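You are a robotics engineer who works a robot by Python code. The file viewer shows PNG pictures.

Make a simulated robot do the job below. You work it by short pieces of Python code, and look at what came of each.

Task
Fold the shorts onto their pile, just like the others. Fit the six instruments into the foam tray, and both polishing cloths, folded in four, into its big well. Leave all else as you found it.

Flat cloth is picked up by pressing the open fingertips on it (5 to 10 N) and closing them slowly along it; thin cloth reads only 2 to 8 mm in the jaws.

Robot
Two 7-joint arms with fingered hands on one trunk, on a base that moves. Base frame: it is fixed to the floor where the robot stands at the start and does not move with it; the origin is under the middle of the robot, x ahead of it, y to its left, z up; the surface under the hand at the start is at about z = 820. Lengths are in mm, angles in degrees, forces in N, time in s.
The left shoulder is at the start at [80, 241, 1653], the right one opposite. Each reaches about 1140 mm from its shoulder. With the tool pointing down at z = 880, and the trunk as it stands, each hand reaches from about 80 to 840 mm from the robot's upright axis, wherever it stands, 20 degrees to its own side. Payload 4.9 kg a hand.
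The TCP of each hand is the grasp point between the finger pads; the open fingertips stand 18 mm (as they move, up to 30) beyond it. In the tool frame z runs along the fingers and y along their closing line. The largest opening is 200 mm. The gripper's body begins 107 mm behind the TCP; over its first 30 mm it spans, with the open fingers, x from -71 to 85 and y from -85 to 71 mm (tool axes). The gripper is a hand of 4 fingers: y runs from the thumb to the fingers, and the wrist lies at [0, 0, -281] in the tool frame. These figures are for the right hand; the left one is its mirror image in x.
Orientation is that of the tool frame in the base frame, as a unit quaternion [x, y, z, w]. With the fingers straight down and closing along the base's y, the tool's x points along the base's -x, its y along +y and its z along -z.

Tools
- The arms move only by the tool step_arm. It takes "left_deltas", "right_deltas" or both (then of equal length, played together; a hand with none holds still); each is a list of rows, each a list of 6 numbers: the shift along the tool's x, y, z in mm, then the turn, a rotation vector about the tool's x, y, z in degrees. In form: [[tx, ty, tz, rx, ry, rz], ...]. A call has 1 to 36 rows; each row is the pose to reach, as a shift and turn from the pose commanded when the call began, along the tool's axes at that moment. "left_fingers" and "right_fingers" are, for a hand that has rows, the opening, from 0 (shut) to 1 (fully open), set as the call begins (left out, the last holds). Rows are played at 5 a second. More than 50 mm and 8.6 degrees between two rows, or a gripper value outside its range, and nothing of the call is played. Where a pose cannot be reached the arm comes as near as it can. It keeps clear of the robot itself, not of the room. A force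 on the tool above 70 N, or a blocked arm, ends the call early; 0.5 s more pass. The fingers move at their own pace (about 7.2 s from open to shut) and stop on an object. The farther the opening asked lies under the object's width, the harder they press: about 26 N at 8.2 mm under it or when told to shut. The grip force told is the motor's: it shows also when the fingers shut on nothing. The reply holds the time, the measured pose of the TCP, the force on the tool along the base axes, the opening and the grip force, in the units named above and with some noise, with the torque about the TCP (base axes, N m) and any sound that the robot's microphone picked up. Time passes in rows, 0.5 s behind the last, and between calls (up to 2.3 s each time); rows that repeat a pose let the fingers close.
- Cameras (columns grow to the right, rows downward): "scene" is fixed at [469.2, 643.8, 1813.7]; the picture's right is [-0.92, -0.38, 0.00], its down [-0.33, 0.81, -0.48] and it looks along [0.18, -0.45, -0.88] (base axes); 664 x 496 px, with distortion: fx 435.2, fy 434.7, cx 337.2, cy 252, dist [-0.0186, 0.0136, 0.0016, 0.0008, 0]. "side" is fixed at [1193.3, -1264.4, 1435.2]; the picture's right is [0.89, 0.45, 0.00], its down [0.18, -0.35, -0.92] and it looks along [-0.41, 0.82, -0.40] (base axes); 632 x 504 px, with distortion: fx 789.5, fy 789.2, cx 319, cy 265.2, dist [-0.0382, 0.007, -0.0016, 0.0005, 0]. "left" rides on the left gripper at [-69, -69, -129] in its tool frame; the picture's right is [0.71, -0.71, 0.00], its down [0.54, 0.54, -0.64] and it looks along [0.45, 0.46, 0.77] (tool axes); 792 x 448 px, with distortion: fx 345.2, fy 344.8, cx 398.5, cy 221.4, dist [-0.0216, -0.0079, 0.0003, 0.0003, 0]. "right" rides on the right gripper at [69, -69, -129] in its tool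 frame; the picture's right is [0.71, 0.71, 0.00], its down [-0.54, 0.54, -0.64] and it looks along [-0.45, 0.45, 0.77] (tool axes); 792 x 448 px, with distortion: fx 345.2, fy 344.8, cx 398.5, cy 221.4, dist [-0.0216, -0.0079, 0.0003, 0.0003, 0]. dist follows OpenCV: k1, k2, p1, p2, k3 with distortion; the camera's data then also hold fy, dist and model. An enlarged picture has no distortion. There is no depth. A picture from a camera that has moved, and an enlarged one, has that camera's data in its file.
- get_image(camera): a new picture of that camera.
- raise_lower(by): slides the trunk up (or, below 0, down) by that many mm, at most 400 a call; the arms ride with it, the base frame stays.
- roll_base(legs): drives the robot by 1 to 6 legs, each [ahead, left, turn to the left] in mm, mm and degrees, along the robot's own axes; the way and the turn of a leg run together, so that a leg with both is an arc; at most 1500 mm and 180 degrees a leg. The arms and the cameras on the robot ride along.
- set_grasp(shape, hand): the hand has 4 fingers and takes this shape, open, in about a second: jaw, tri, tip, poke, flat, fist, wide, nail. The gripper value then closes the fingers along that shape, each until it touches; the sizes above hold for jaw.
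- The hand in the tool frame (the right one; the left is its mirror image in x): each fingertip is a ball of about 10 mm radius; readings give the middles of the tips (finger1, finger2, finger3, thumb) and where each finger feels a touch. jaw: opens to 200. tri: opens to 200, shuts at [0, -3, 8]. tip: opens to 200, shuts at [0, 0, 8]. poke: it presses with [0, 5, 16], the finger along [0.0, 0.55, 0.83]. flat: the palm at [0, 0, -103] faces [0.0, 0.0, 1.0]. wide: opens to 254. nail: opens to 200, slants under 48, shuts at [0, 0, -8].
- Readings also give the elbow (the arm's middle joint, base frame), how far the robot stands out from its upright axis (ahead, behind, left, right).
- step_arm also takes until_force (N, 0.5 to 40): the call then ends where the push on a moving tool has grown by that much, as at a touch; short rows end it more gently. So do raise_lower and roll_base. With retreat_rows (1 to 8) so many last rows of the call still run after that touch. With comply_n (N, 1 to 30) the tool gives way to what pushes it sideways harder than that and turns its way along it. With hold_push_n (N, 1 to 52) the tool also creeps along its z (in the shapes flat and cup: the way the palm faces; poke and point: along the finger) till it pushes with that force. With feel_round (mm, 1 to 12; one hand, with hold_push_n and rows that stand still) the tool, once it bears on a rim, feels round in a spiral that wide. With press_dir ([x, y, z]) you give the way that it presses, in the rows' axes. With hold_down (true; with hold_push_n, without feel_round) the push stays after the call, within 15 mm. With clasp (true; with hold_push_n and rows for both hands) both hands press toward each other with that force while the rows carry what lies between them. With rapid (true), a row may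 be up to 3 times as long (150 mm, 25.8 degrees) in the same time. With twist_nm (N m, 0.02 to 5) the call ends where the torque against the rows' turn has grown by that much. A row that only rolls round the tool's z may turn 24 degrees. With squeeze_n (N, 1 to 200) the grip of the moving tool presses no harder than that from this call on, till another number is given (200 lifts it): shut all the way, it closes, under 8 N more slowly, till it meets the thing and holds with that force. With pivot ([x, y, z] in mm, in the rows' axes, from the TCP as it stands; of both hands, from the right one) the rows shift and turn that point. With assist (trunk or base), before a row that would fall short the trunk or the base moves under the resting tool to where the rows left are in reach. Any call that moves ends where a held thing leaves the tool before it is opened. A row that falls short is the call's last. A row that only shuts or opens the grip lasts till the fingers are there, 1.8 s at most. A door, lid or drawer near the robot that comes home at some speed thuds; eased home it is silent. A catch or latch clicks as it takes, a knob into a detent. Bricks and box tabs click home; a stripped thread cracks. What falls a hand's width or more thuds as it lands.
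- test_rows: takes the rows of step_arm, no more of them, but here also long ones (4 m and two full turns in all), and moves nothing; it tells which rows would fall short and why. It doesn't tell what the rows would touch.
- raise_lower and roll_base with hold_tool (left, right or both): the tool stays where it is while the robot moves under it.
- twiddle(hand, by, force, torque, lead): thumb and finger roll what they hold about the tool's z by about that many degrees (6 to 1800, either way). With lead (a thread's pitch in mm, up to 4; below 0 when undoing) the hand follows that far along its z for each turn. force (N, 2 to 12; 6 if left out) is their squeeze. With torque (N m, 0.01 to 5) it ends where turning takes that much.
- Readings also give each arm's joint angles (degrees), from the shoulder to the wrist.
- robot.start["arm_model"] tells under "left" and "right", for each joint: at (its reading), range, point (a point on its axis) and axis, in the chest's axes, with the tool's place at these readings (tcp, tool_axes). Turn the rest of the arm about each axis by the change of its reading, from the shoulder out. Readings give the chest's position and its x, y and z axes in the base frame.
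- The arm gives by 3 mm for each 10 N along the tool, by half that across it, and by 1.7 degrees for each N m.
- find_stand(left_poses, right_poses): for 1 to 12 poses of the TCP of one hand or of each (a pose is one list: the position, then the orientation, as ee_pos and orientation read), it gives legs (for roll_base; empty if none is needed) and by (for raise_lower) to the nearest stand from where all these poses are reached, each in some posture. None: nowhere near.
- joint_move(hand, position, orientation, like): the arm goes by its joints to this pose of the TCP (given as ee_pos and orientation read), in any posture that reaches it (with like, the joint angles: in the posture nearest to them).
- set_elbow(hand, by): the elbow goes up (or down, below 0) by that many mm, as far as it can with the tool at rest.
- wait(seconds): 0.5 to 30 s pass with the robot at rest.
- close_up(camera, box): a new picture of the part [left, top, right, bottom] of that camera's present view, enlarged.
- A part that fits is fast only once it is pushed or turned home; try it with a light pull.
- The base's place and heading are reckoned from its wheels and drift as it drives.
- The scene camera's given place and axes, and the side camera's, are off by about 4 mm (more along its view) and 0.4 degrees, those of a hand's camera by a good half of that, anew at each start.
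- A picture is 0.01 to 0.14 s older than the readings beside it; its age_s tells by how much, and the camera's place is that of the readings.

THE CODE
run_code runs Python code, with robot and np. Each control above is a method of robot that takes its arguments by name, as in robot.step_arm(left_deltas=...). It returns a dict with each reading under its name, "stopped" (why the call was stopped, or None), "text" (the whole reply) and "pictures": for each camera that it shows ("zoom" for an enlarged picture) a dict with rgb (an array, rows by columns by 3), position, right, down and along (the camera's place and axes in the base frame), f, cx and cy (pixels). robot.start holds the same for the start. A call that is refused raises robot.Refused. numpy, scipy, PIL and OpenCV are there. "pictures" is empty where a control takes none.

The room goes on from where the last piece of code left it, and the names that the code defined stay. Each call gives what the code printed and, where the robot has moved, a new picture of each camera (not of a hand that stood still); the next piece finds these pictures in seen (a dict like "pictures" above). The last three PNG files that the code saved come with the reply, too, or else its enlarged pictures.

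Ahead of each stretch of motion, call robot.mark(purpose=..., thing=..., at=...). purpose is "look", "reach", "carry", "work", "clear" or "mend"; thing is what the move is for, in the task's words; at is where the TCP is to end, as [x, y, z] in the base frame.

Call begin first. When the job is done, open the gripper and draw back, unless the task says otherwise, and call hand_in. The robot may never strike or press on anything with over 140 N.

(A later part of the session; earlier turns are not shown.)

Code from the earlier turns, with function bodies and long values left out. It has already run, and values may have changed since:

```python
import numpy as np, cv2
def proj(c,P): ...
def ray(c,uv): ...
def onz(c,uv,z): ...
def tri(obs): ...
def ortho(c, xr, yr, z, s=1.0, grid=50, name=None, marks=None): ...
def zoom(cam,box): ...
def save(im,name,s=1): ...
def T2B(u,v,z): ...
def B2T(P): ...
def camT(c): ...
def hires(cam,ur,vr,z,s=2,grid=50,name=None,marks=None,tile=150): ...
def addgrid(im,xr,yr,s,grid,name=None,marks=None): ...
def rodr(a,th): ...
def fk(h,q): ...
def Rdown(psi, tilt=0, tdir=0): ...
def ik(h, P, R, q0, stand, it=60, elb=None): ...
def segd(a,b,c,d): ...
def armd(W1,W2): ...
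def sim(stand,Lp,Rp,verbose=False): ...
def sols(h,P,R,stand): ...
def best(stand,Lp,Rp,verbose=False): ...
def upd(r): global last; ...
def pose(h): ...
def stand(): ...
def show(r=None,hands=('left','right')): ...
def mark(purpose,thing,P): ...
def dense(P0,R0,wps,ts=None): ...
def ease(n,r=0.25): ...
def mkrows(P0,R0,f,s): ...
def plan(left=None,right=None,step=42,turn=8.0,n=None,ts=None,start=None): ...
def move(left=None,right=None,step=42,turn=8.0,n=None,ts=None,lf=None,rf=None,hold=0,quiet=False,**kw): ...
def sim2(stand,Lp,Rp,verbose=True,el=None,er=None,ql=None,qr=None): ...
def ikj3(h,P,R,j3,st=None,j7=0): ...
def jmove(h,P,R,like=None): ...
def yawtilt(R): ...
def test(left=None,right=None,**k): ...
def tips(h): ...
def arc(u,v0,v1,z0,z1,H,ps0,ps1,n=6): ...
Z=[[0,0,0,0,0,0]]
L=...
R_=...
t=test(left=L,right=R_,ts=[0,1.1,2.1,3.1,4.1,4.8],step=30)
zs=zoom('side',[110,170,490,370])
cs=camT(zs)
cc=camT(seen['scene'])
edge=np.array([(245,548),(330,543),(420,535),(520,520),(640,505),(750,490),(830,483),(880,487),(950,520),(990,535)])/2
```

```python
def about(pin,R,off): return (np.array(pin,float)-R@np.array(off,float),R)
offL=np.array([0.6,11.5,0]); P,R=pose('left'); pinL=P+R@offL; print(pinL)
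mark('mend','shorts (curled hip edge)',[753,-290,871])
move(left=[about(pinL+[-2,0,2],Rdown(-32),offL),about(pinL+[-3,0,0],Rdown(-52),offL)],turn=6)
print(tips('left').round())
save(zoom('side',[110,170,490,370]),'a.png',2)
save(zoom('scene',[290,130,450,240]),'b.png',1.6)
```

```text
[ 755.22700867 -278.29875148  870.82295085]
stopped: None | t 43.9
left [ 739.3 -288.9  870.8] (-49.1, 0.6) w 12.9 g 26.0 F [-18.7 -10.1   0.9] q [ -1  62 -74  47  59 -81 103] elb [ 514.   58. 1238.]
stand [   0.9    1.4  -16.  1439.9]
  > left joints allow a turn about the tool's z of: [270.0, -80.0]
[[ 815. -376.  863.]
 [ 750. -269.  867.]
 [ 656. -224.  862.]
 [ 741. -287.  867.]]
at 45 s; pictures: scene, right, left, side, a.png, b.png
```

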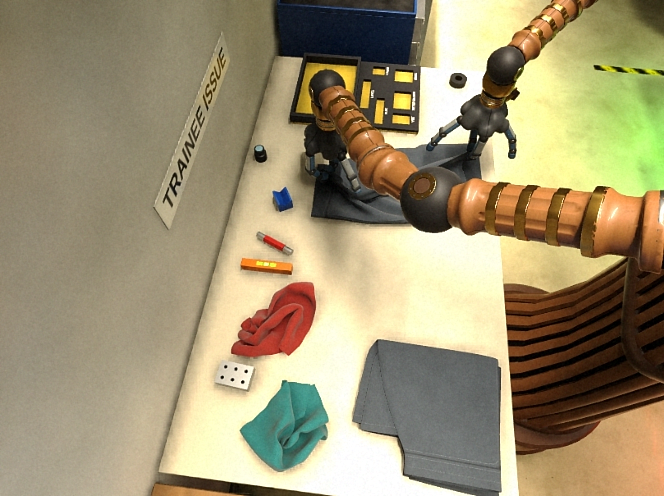

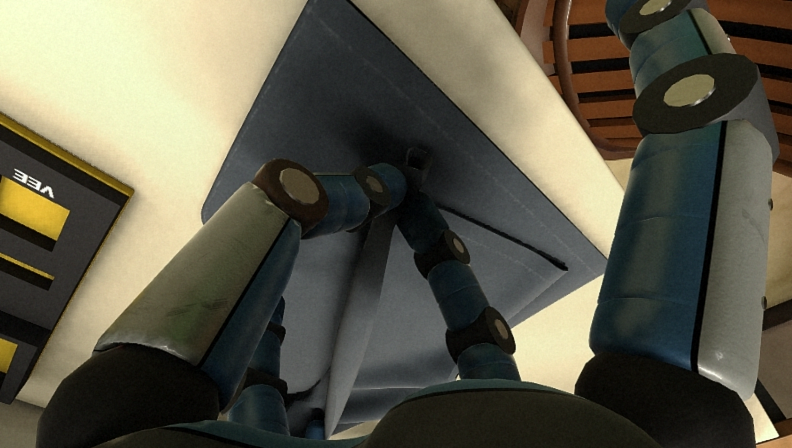

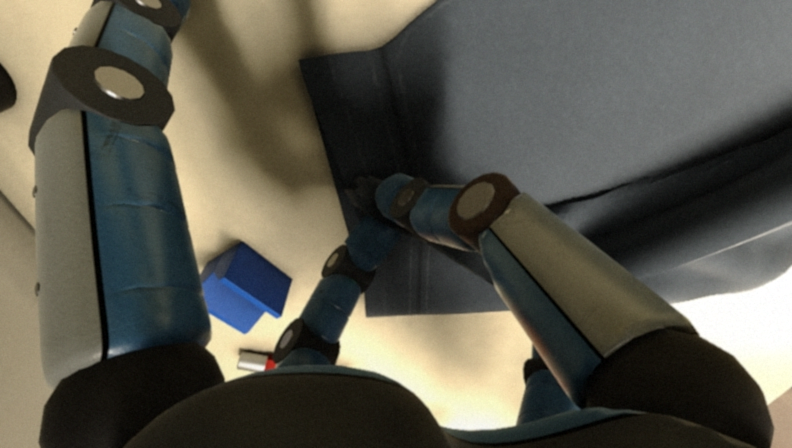

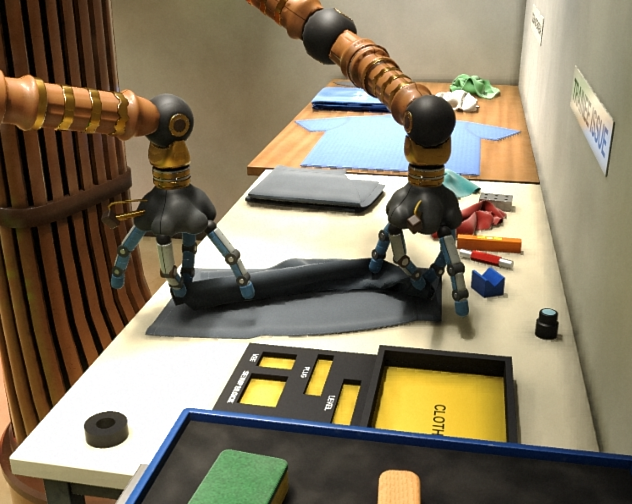

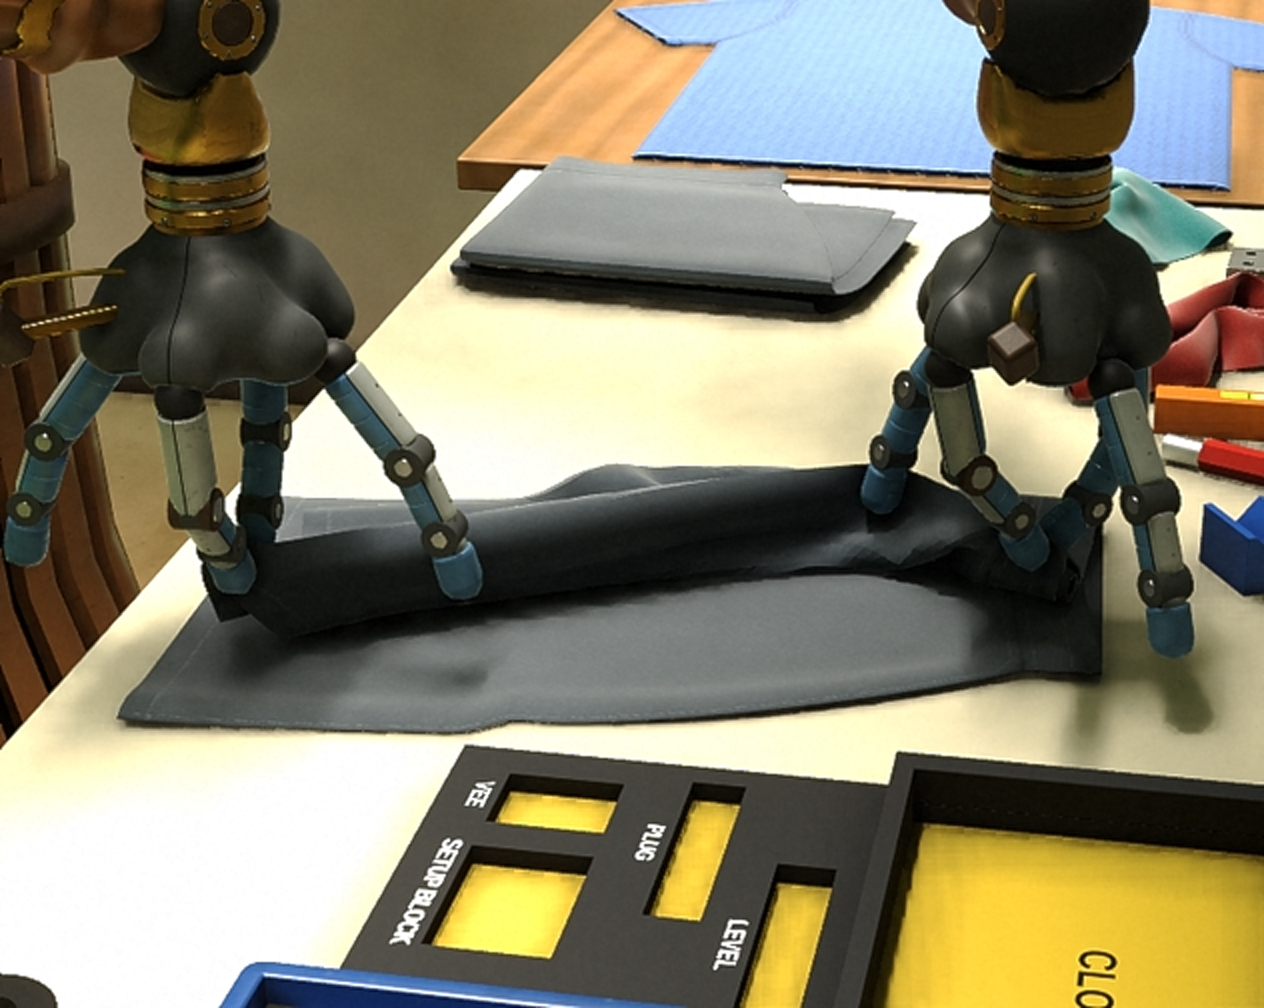

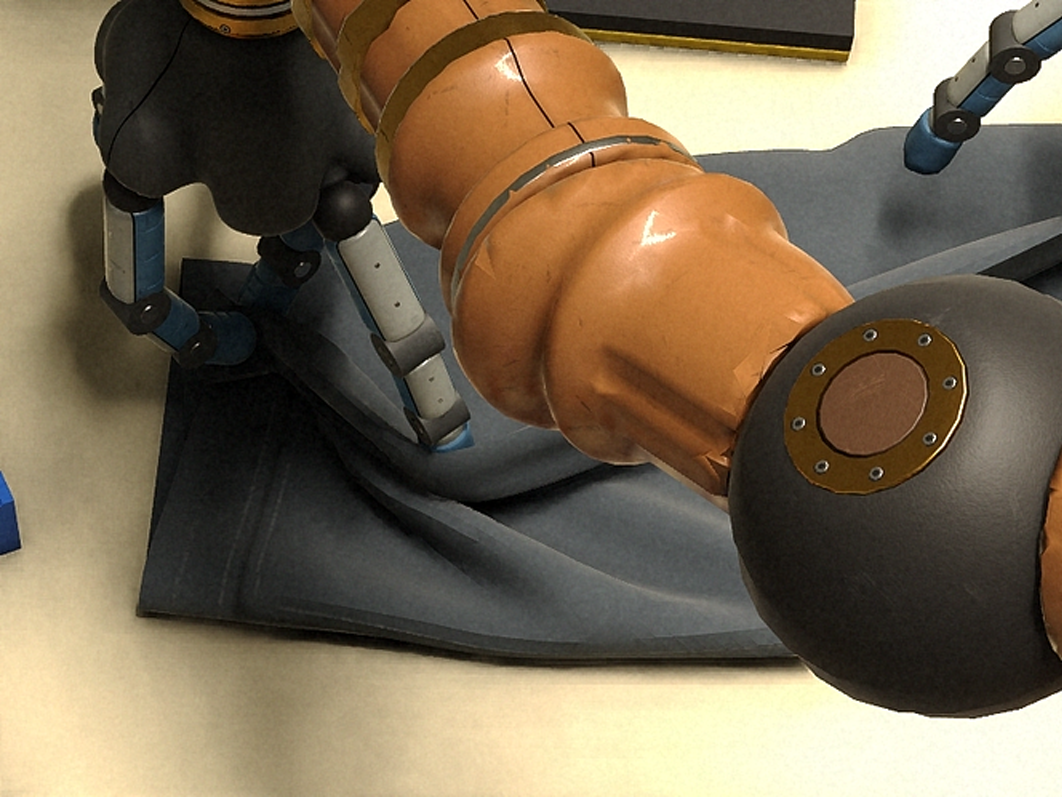

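```python
move(left=[about([753,-276,878],Rdown(-15),offL),about([754,-273,889],Rdown(10),offL),about([755,-273,890],Rdown(27),offL)],right=[([343,-400,881],Rdown(0)),([341,-399,883],Rdown(0)),([338,-398,885],Rdown(0))],turn=7,ts=[0,35,60,77])
print(tips('left').round())
save(zoom('side',[110,170,490,370]),'a.png',2)
save(zoom('scene',[290,130,450,240]),'b.png',1.6)
```

```text
stopped: None | t 50.9
left [ 767.2 -278.   890.8] (23.0, 0.7) w 12.9 g 25.9 F [-2.5 -1.  -1.8] q [ -2  61 -66  44  53 -84 171] elb [ 512.   49. 1241.]
right [ 333.9 -398.7  884.3] (-0.2, 0.5) w 2.3 g 26.2 F [ 0.9 -0.2 -1. ] q [  73   74 -125  129   55  -76  -39] elb [  55. -676. 1294.]
stand [   0.9    1.4  -16.  1440.1]
  > left joints allow a turn about the tool's z of: [340.0, 0.0]
  > right joints allow a turn about the tool's z of: [250.0, -160.0]
[[ 874. -233.  884.]
 [ 754. -261.  887.]
 [ 661. -323.  882.]
 [ 766. -276.  887.]]
at 52 s; pictures: scene, right, left, side, a.png, b.png
```

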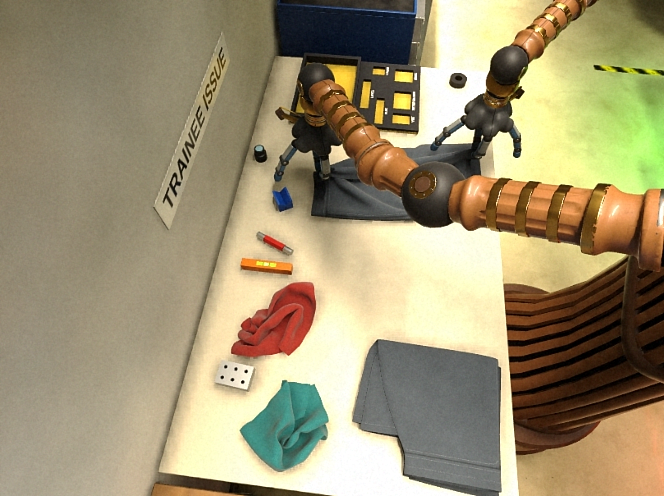

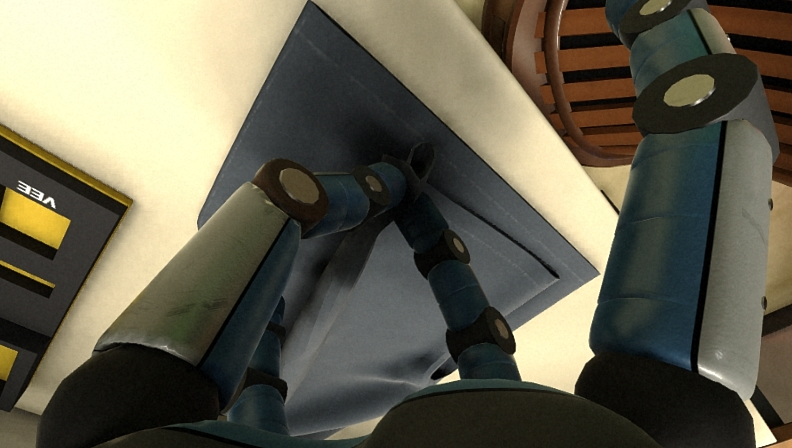

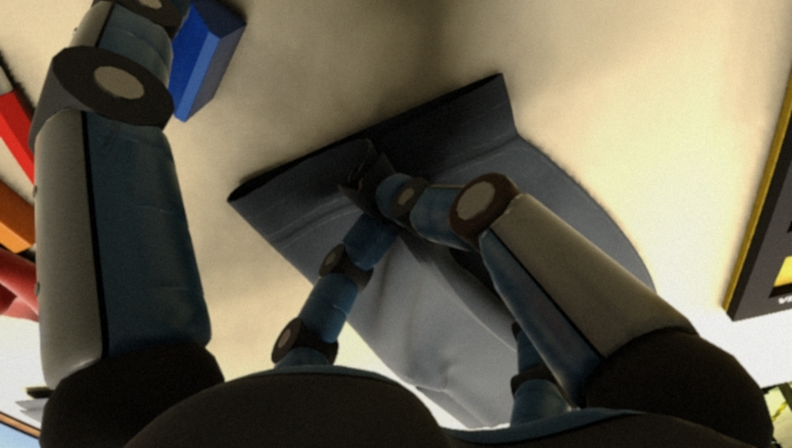

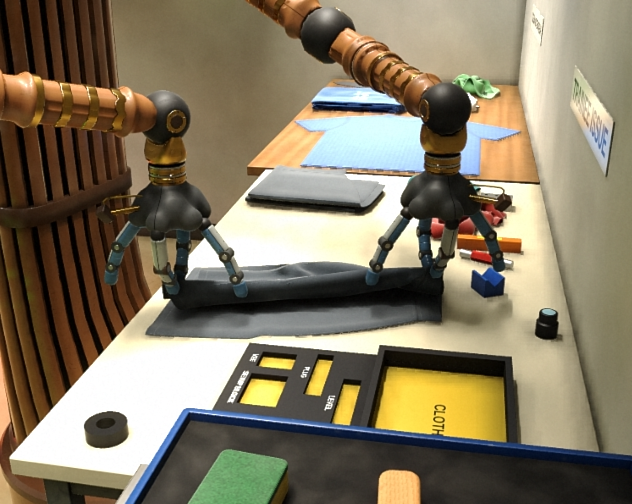

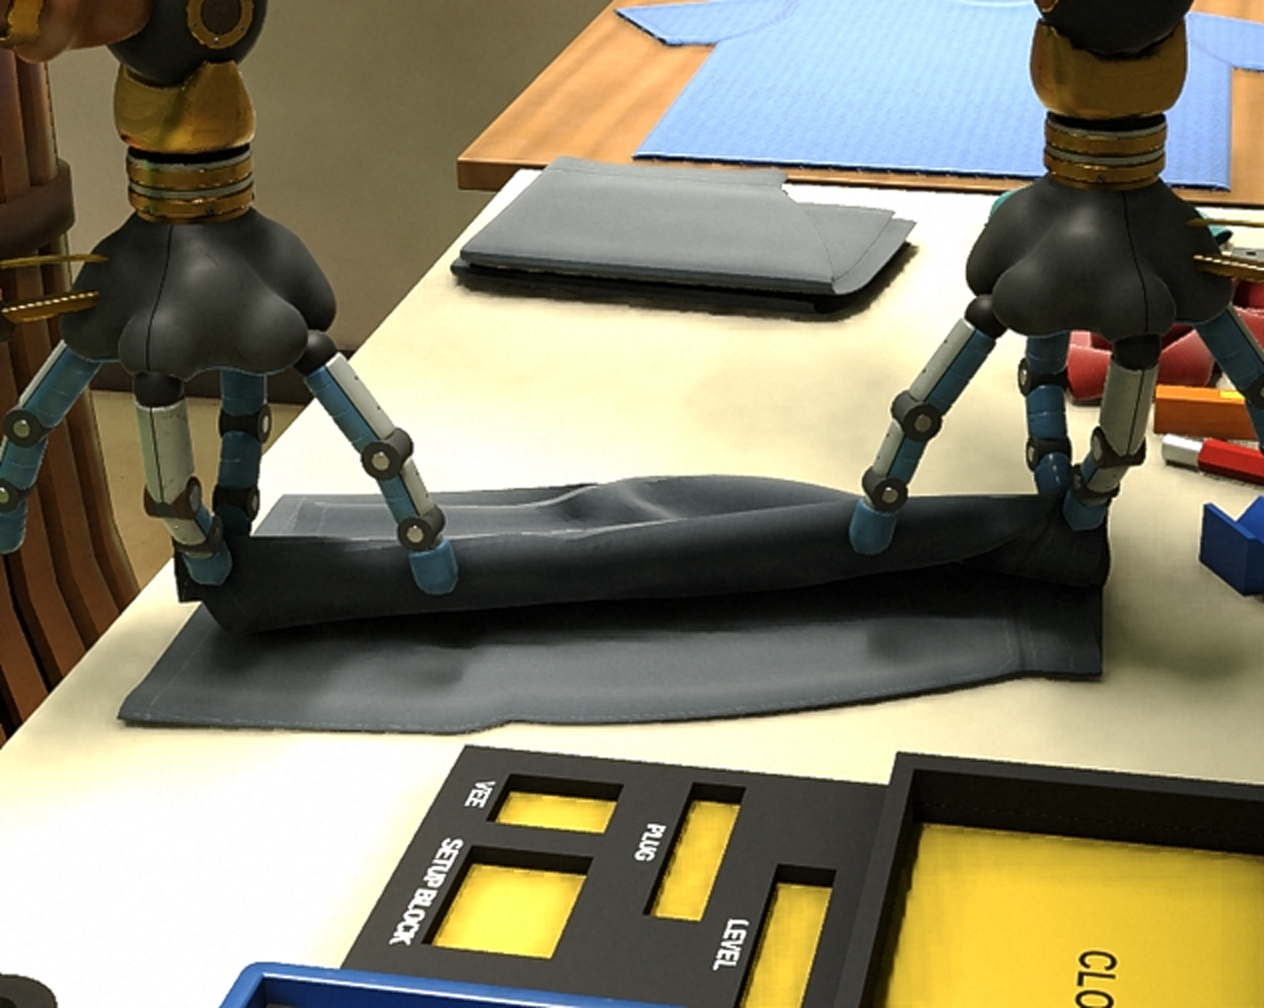

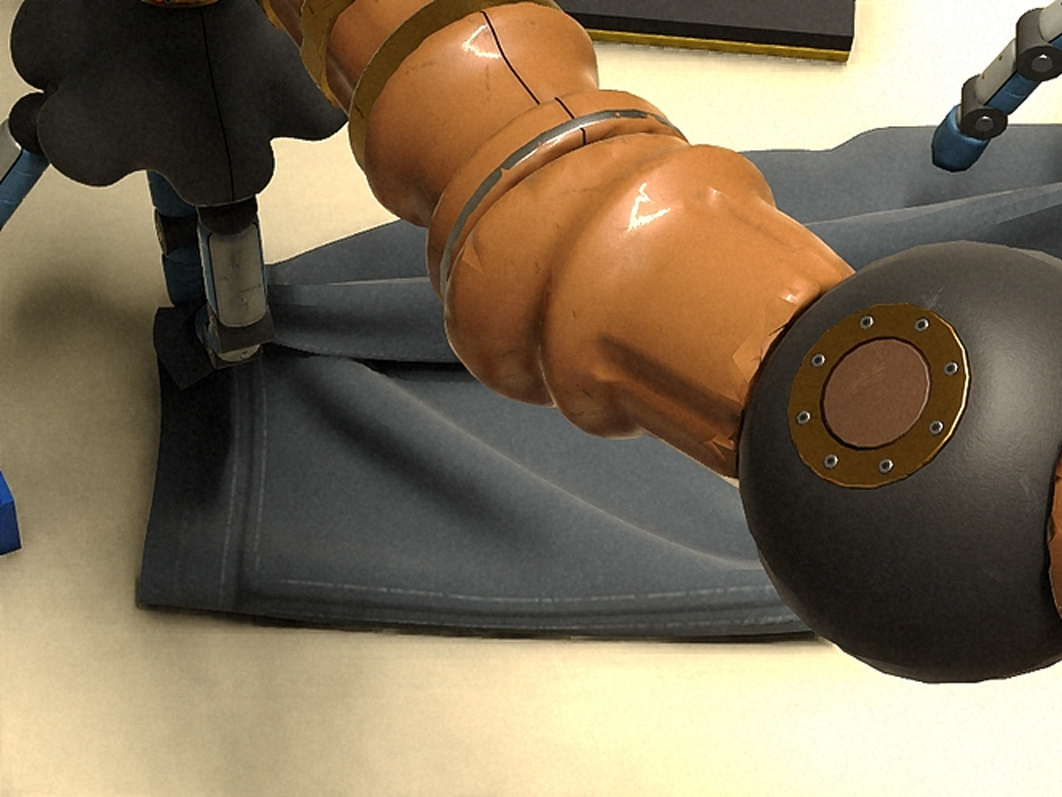

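```python
mark('work','shorts (lay the left half down)',[752,-292,856])
move(left=[([760,-286,874],Rdown(15)),([755,-294,856],Rdown(12))],right=[([333,-402,872],Rdown(0,20,90)),([331,-404,858],Rdown(0,38,90))],turn=6,ts=[0,1,2])
save(zoom('side',[110,170,490,370]),'a.png',1.6)
mark('clear','shorts',[745,-320,930])
P1,R1=pose('left'); P2,R2=pose('right')
r=upd(robot.step_arm(left_deltas=Z*5,right_deltas=Z*5,left_fingers=0.25,right_fingers=0.25)); show(r)
print(tips('left').round(),tips('right').round())
save(zoom('side',[110,170,490,370]),'b.png',1.6)
```

```text
stopped: None | t 53.7
left [ 755.1 -294.   856.7] (12.2, 0.2) w 12.9 g 26.2 F [0.2 0.2 0.6] q [ -6  61 -66  37  54 -80 158] elb [ 498.   25. 1237.]
right [ 331.5 -403.8  858.5] (0.1, 37.7) w 2.3 g 26.6 F [ 1.8  0.5 -0.3] q [  87   67 -122  108   97  -63  -89] elb [ -45. -655. 1247.]
stand [   0.9    1.4  -16.  1440.2]
  > left joints allow a turn about the tool's z of: [330.0, -10.0]
  > right joints allow a turn about the tool's z of: [280.0, -80.0]
stopped: None | t 55.8
left [ 755.3 -293.8  856.3] (12.2, 0.2) w 49.4 g 0.1 F [-0.2  0.7  0.3] q [ -6  61 -66  37  54 -80 158] elb [ 498.   25. 1237.]
right [ 331.6 -403.9  859.1] (0.1, 37.6) w 48.6 g 0.1 F [1.6 0.8 2.2] q [  87   67 -122  108   97  -63  -89] elb [ -45. -655. 1247.]
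stand [   0.9    1.4  -16.  1440.2]
  > left joints allow a turn about the tool's z of: [330.0, -10.0]
  > right joints allow a turn about the tool's z of: [280.0, -80.0]
[[ 895. -264.  868.]
 [ 748. -261.  848.]
 [ 612. -324.  870.]
 [ 763. -328.  848.]] [[ 186. -412.  869.]
 [ 332. -371.  874.]
 [ 478. -412.  870.]
 [ 332. -426.  832.]]
at 56 s; pictures: scene, right, left, side, a.png, b.png
```

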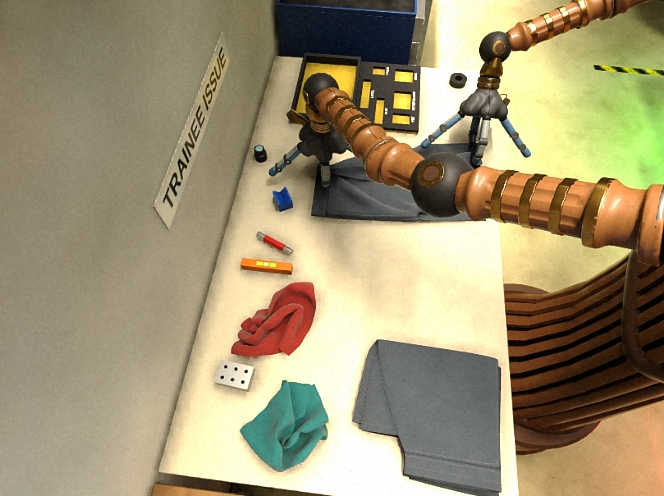

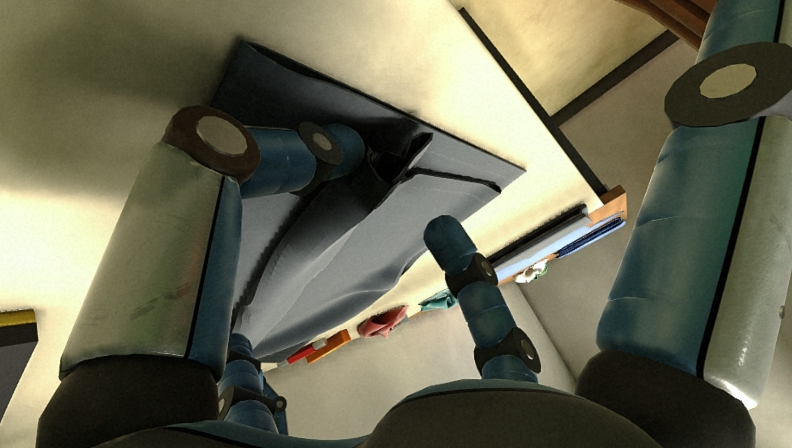

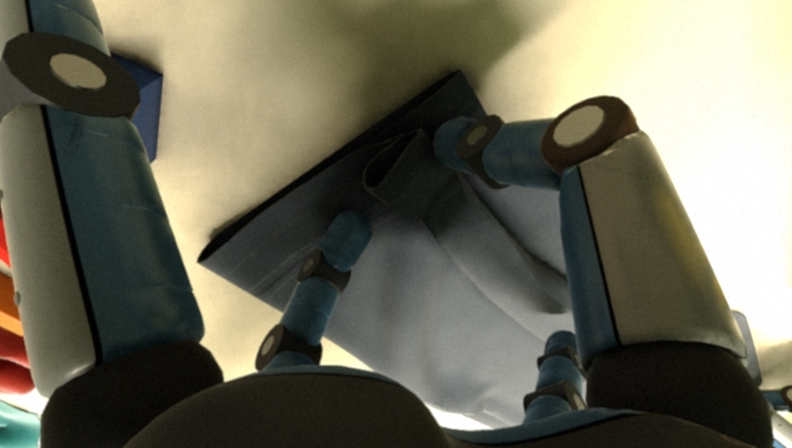

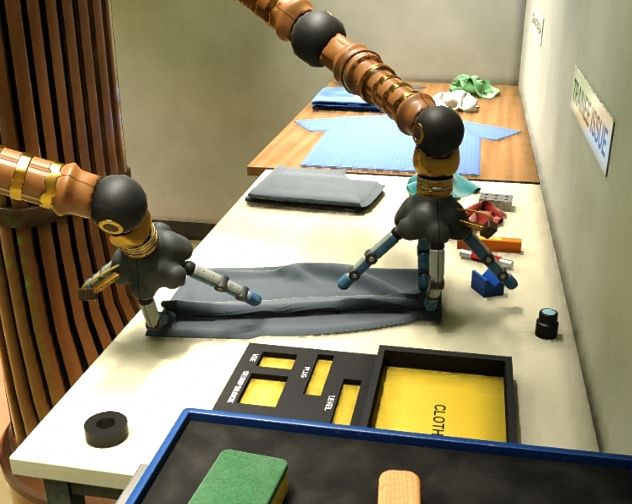

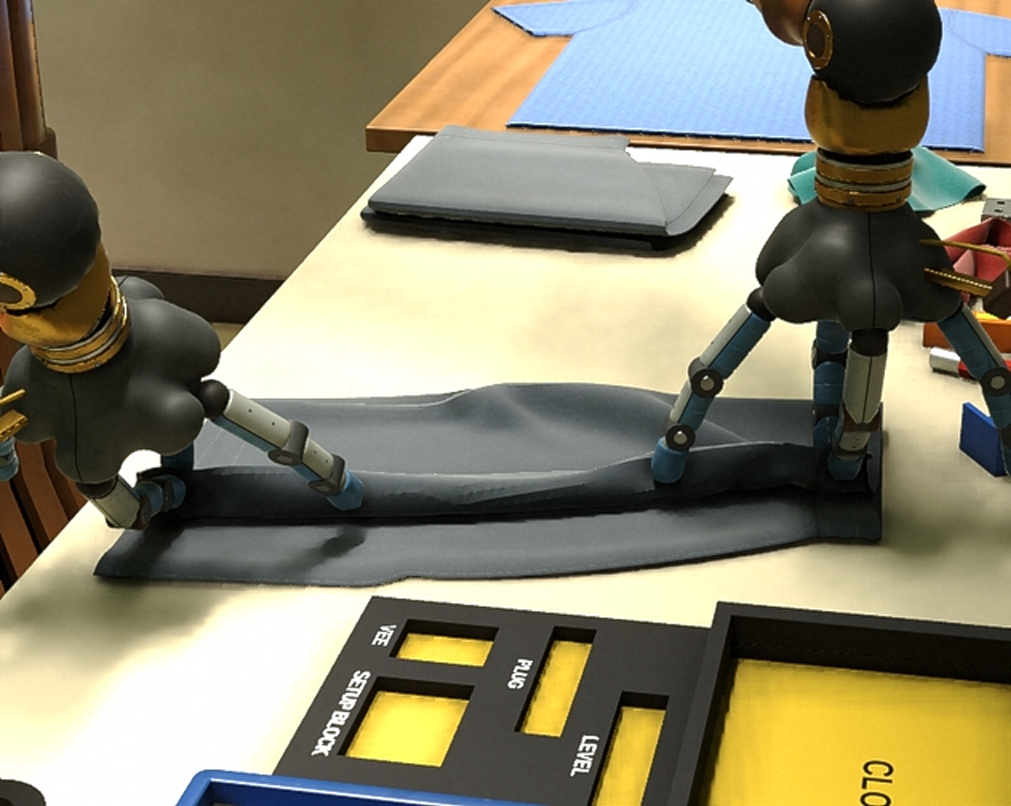

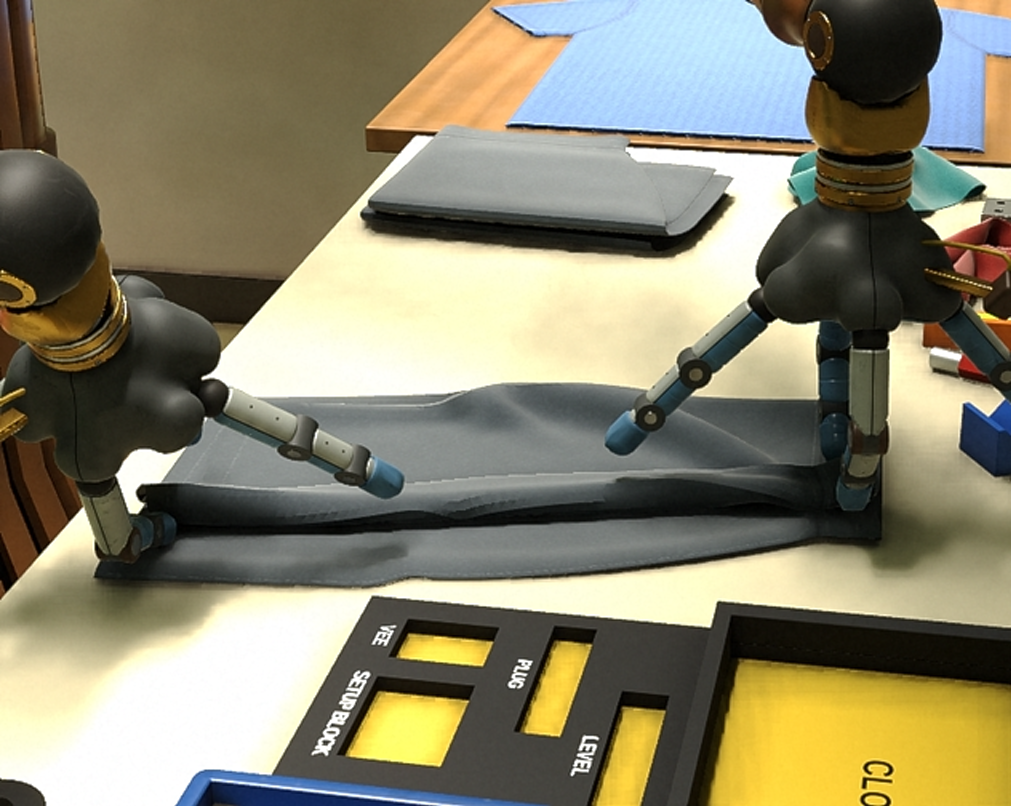

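```python
ortho(camT(seen['right']),(260,620),(-520,-120),840,2.2,25,'a.png',marks=tips('right'))
ortho(camT(seen['left']),(500,820),(-460,-100),838,2.5,25,'b.png',marks=tips('left'))
hires('scene',(250,820),(-520,-100),835,1.8,50,'c.png',tile=130)
```

```text
at 56 s; pictures: a.png, b.png, c.png
```

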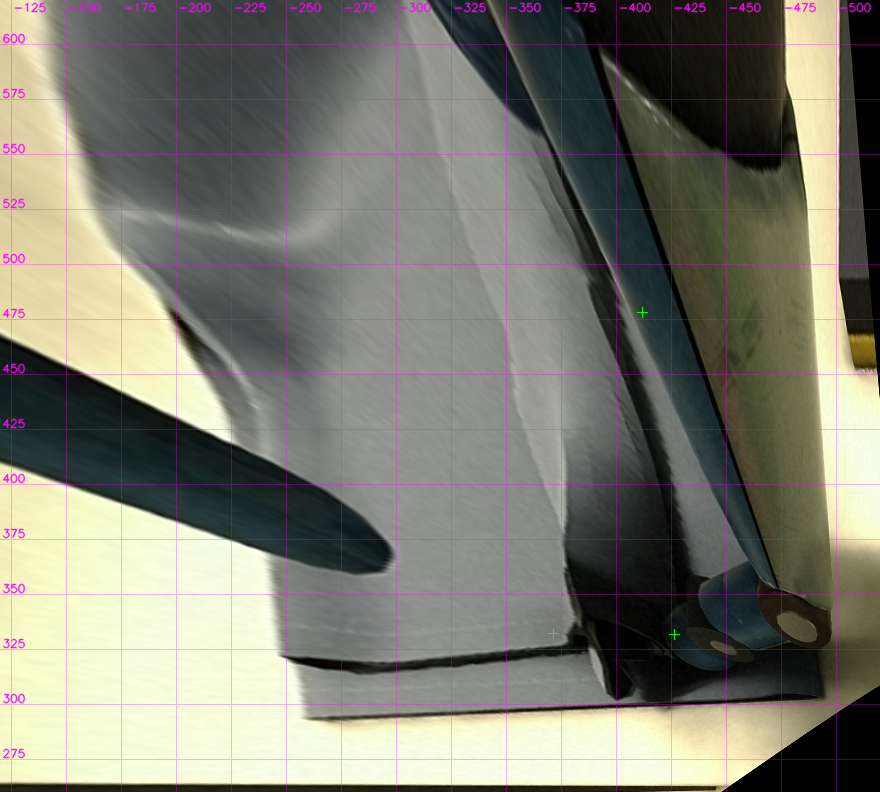

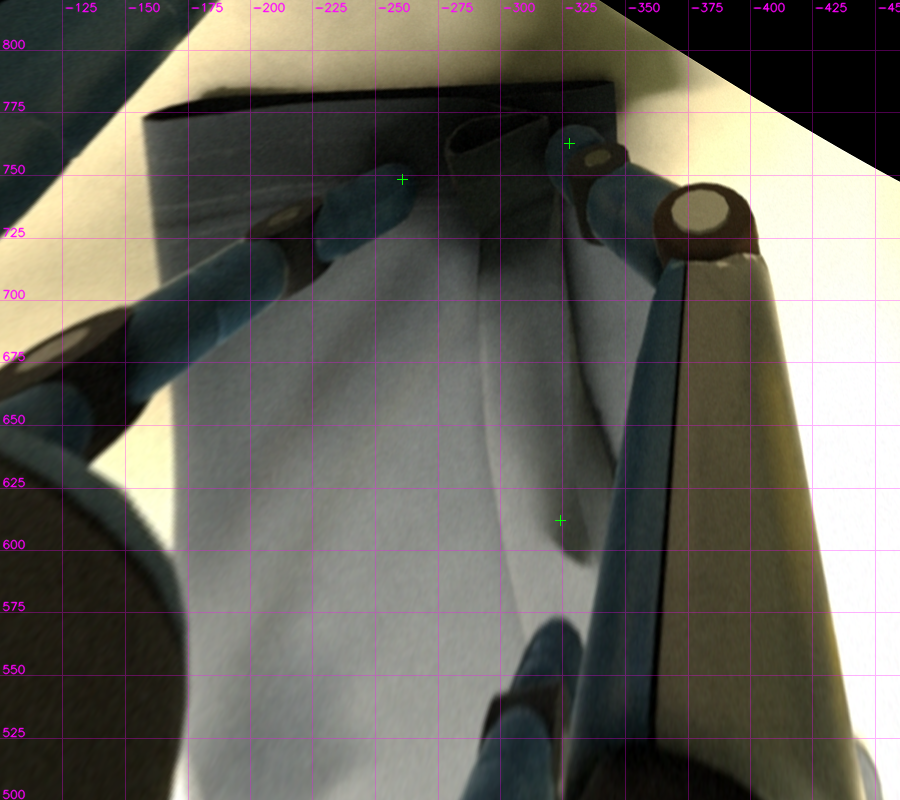

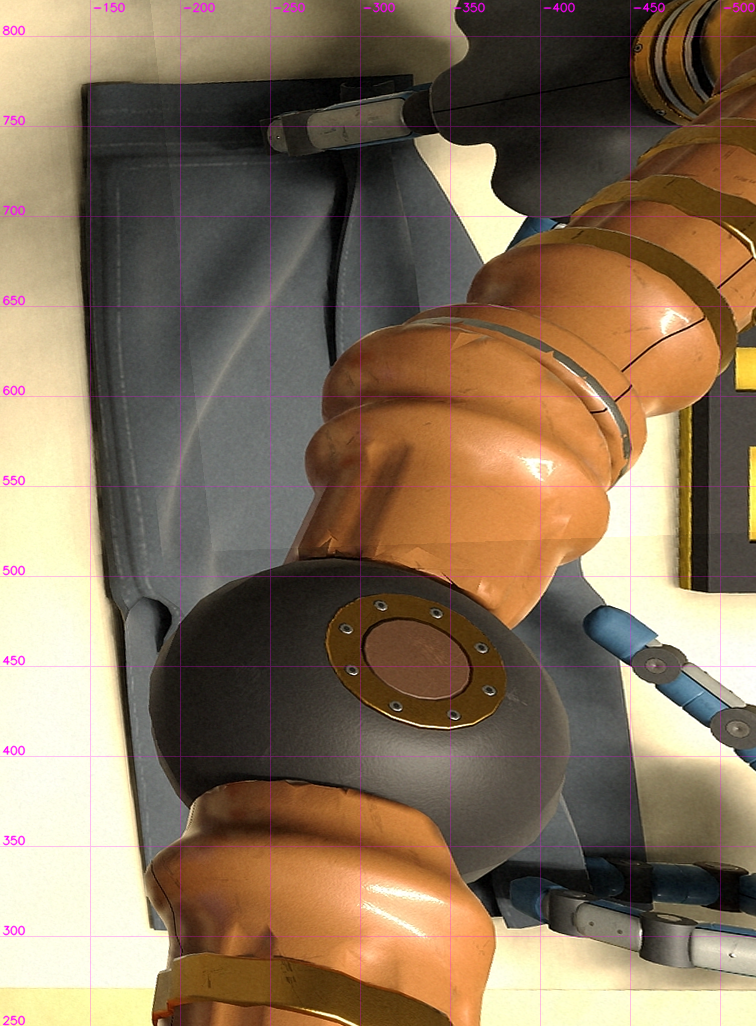

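```python
f2=np.array([0,33.5,8.])
Rl=Rdown(-8,15,-90); Rr=Rdown(-10,12,-90)
L=[about([742,-258,852],Rdown(6,5,-90),f2),about([732,-256,850],Rdown(-4,11,-90),f2),about([726,-260,840],Rl,f2),about([722,-320,839.5],Rl,f2),about([718,-385,839],Rl,f2),about([716,-392,890],Rl,f2)]
R_=[about([340,-365,882],Rdown(-3,14,90),f2),about([378,-338,866],Rdown(-8,8,-90),f2),about([388,-345,840],Rr,f2),about([390,-420,839.5],Rr,f2),about([392,-495,839],Rr,f2),about([392,-500,895],Rr,f2)]
t=test(left=L,right=R_,ts=[0,1,2,2.7,4,5.3,6],n=34)
```

```text
34 rows; every row is in reach
at 56 s; pictures: scene, side
```

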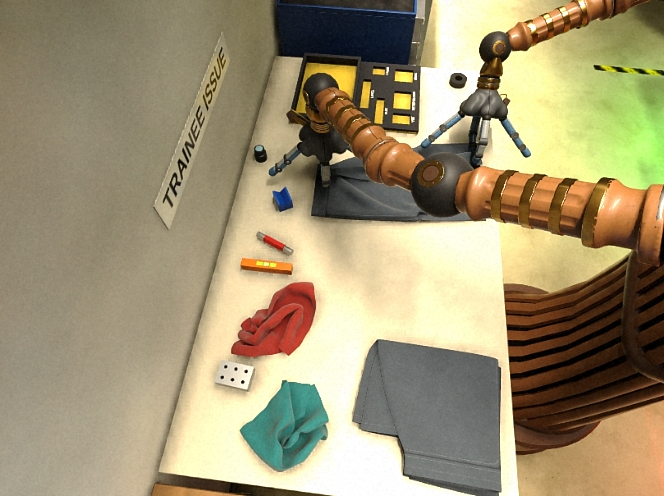

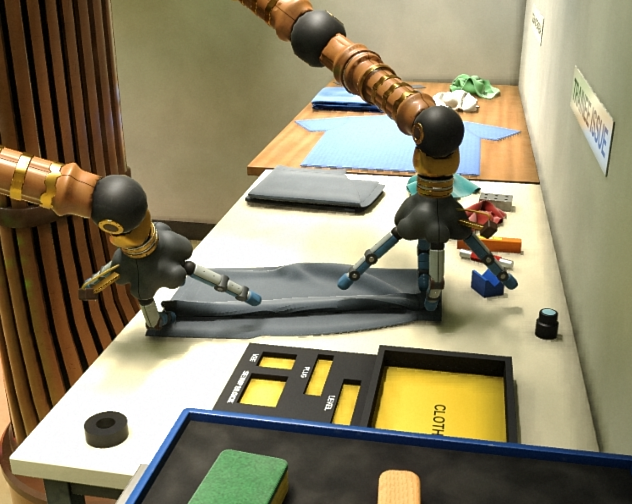

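```python
mark('mend','shorts (smooth the rolled edge)',L[4][0])
move(left=L[:4],right=R_[:4],ts=[0,1,2,2.7,4],n=22)
print(tips('left').round(),tips('right').round())
save(zoom('side',[110,170,490,370]),'a.png',1.8)
```

```text
stopped: None | t 60.7
left [ 716.7 -349.4  855.8] (-8.3, 14.8) w 49.4 g 0.1 F [-2.3  0.2 -0.5] q [  1  55 -68  53  56 -71 143] elb [ 497.   75. 1197.]
right [ 384.1 -450.8  852.9] (-10.1, 11.9) w 49.8 g 0.0 F [-0.6  0.9  0.2] q [  64   74 -125  120   49  -80  -27] elb [ 117. -665. 1293.]
stand [   0.9    1.4  -16.  1439.3]
  > left joints allow a turn about the tool's z of: [320.0, -30.0]
  > right joints allow a turn about the tool's z of: [260.0, -170.0]
[[ 858. -366.  873.]
 [ 722. -318.  840.]
 [ 572. -326.  863.]
 [ 712. -385.  857.]] [[ 240. -424.  861.]
 [ 391. -419.  838.]
 [ 529. -473.  870.]
 [ 378. -487.  852.]]
at 61 s; pictures: scene, right, left, side, a.png
```

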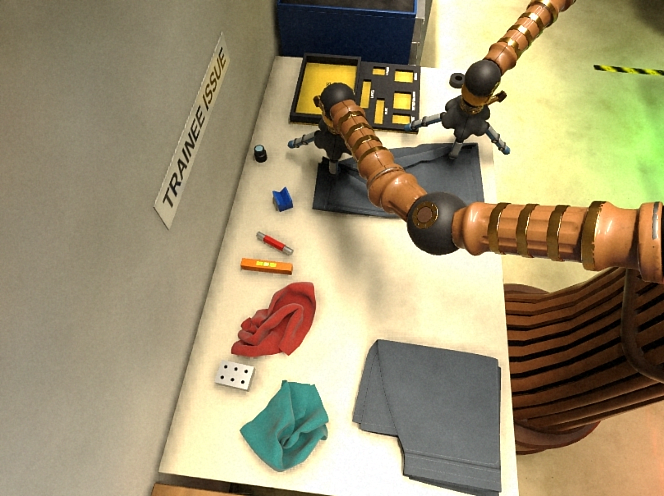

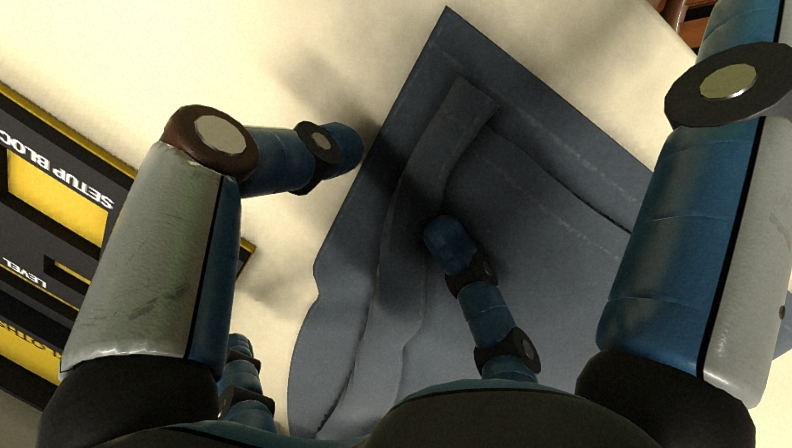

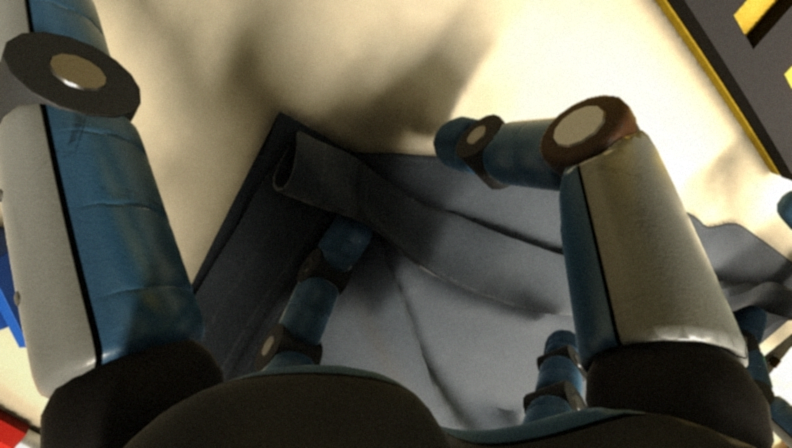

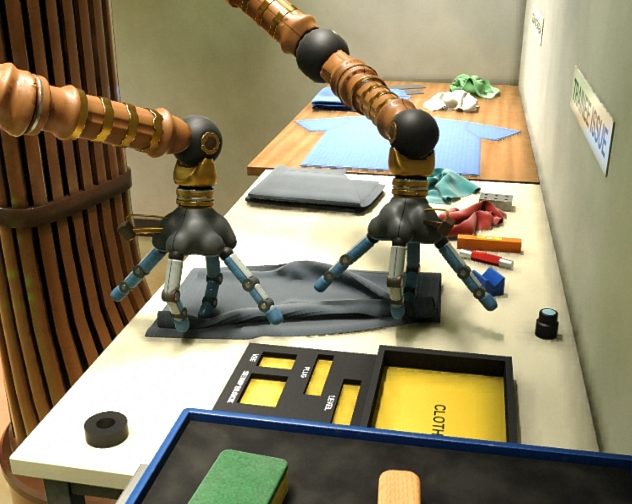

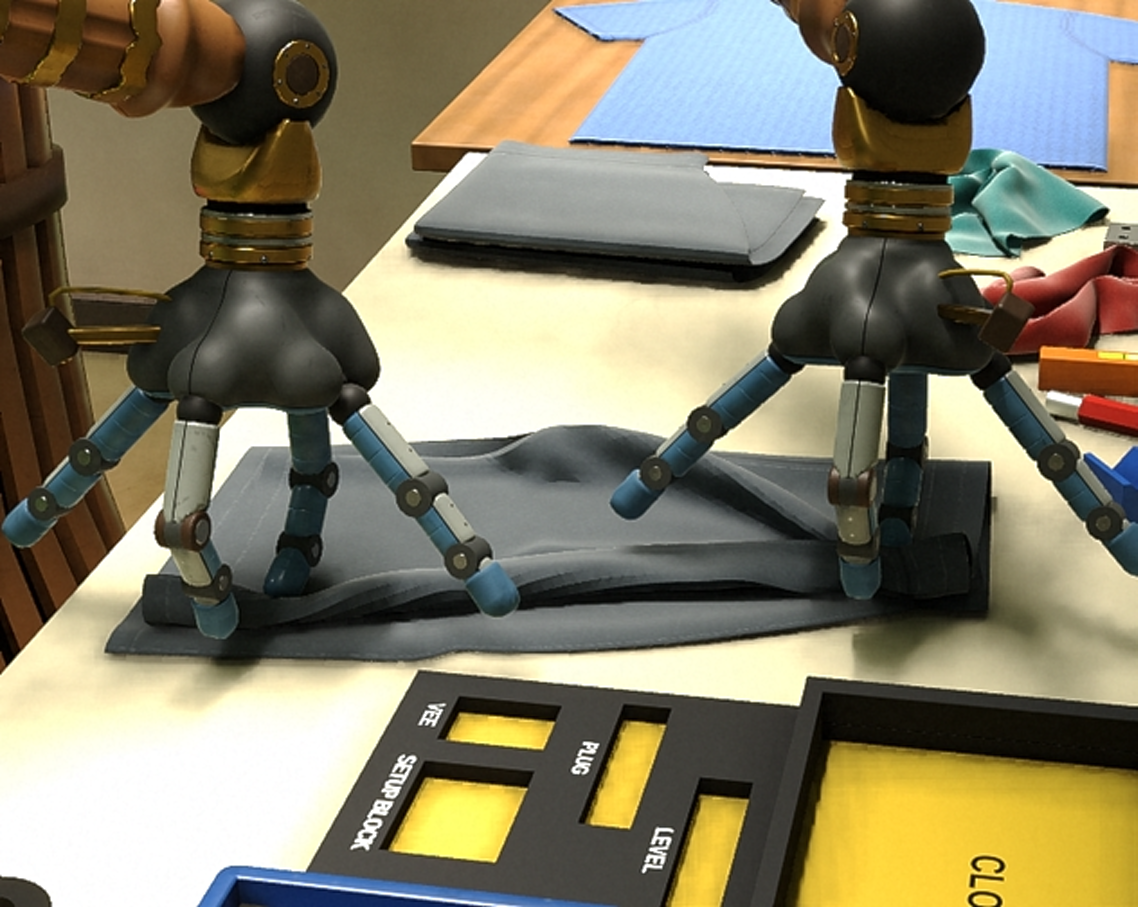

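```python
ortho(camT(seen['right']),(260,620),(-520,-120),828,2.2,25,'a.png',marks=tips('right'))
save(zoom('left',[230,80,560,300]),'b.png',1.5)
hires('scene',(250,820),(-520,-100),828,1.8,50,'c.png',tile=130)
```

```text
at 61 s; pictures: a.png, b.png, c.png
```

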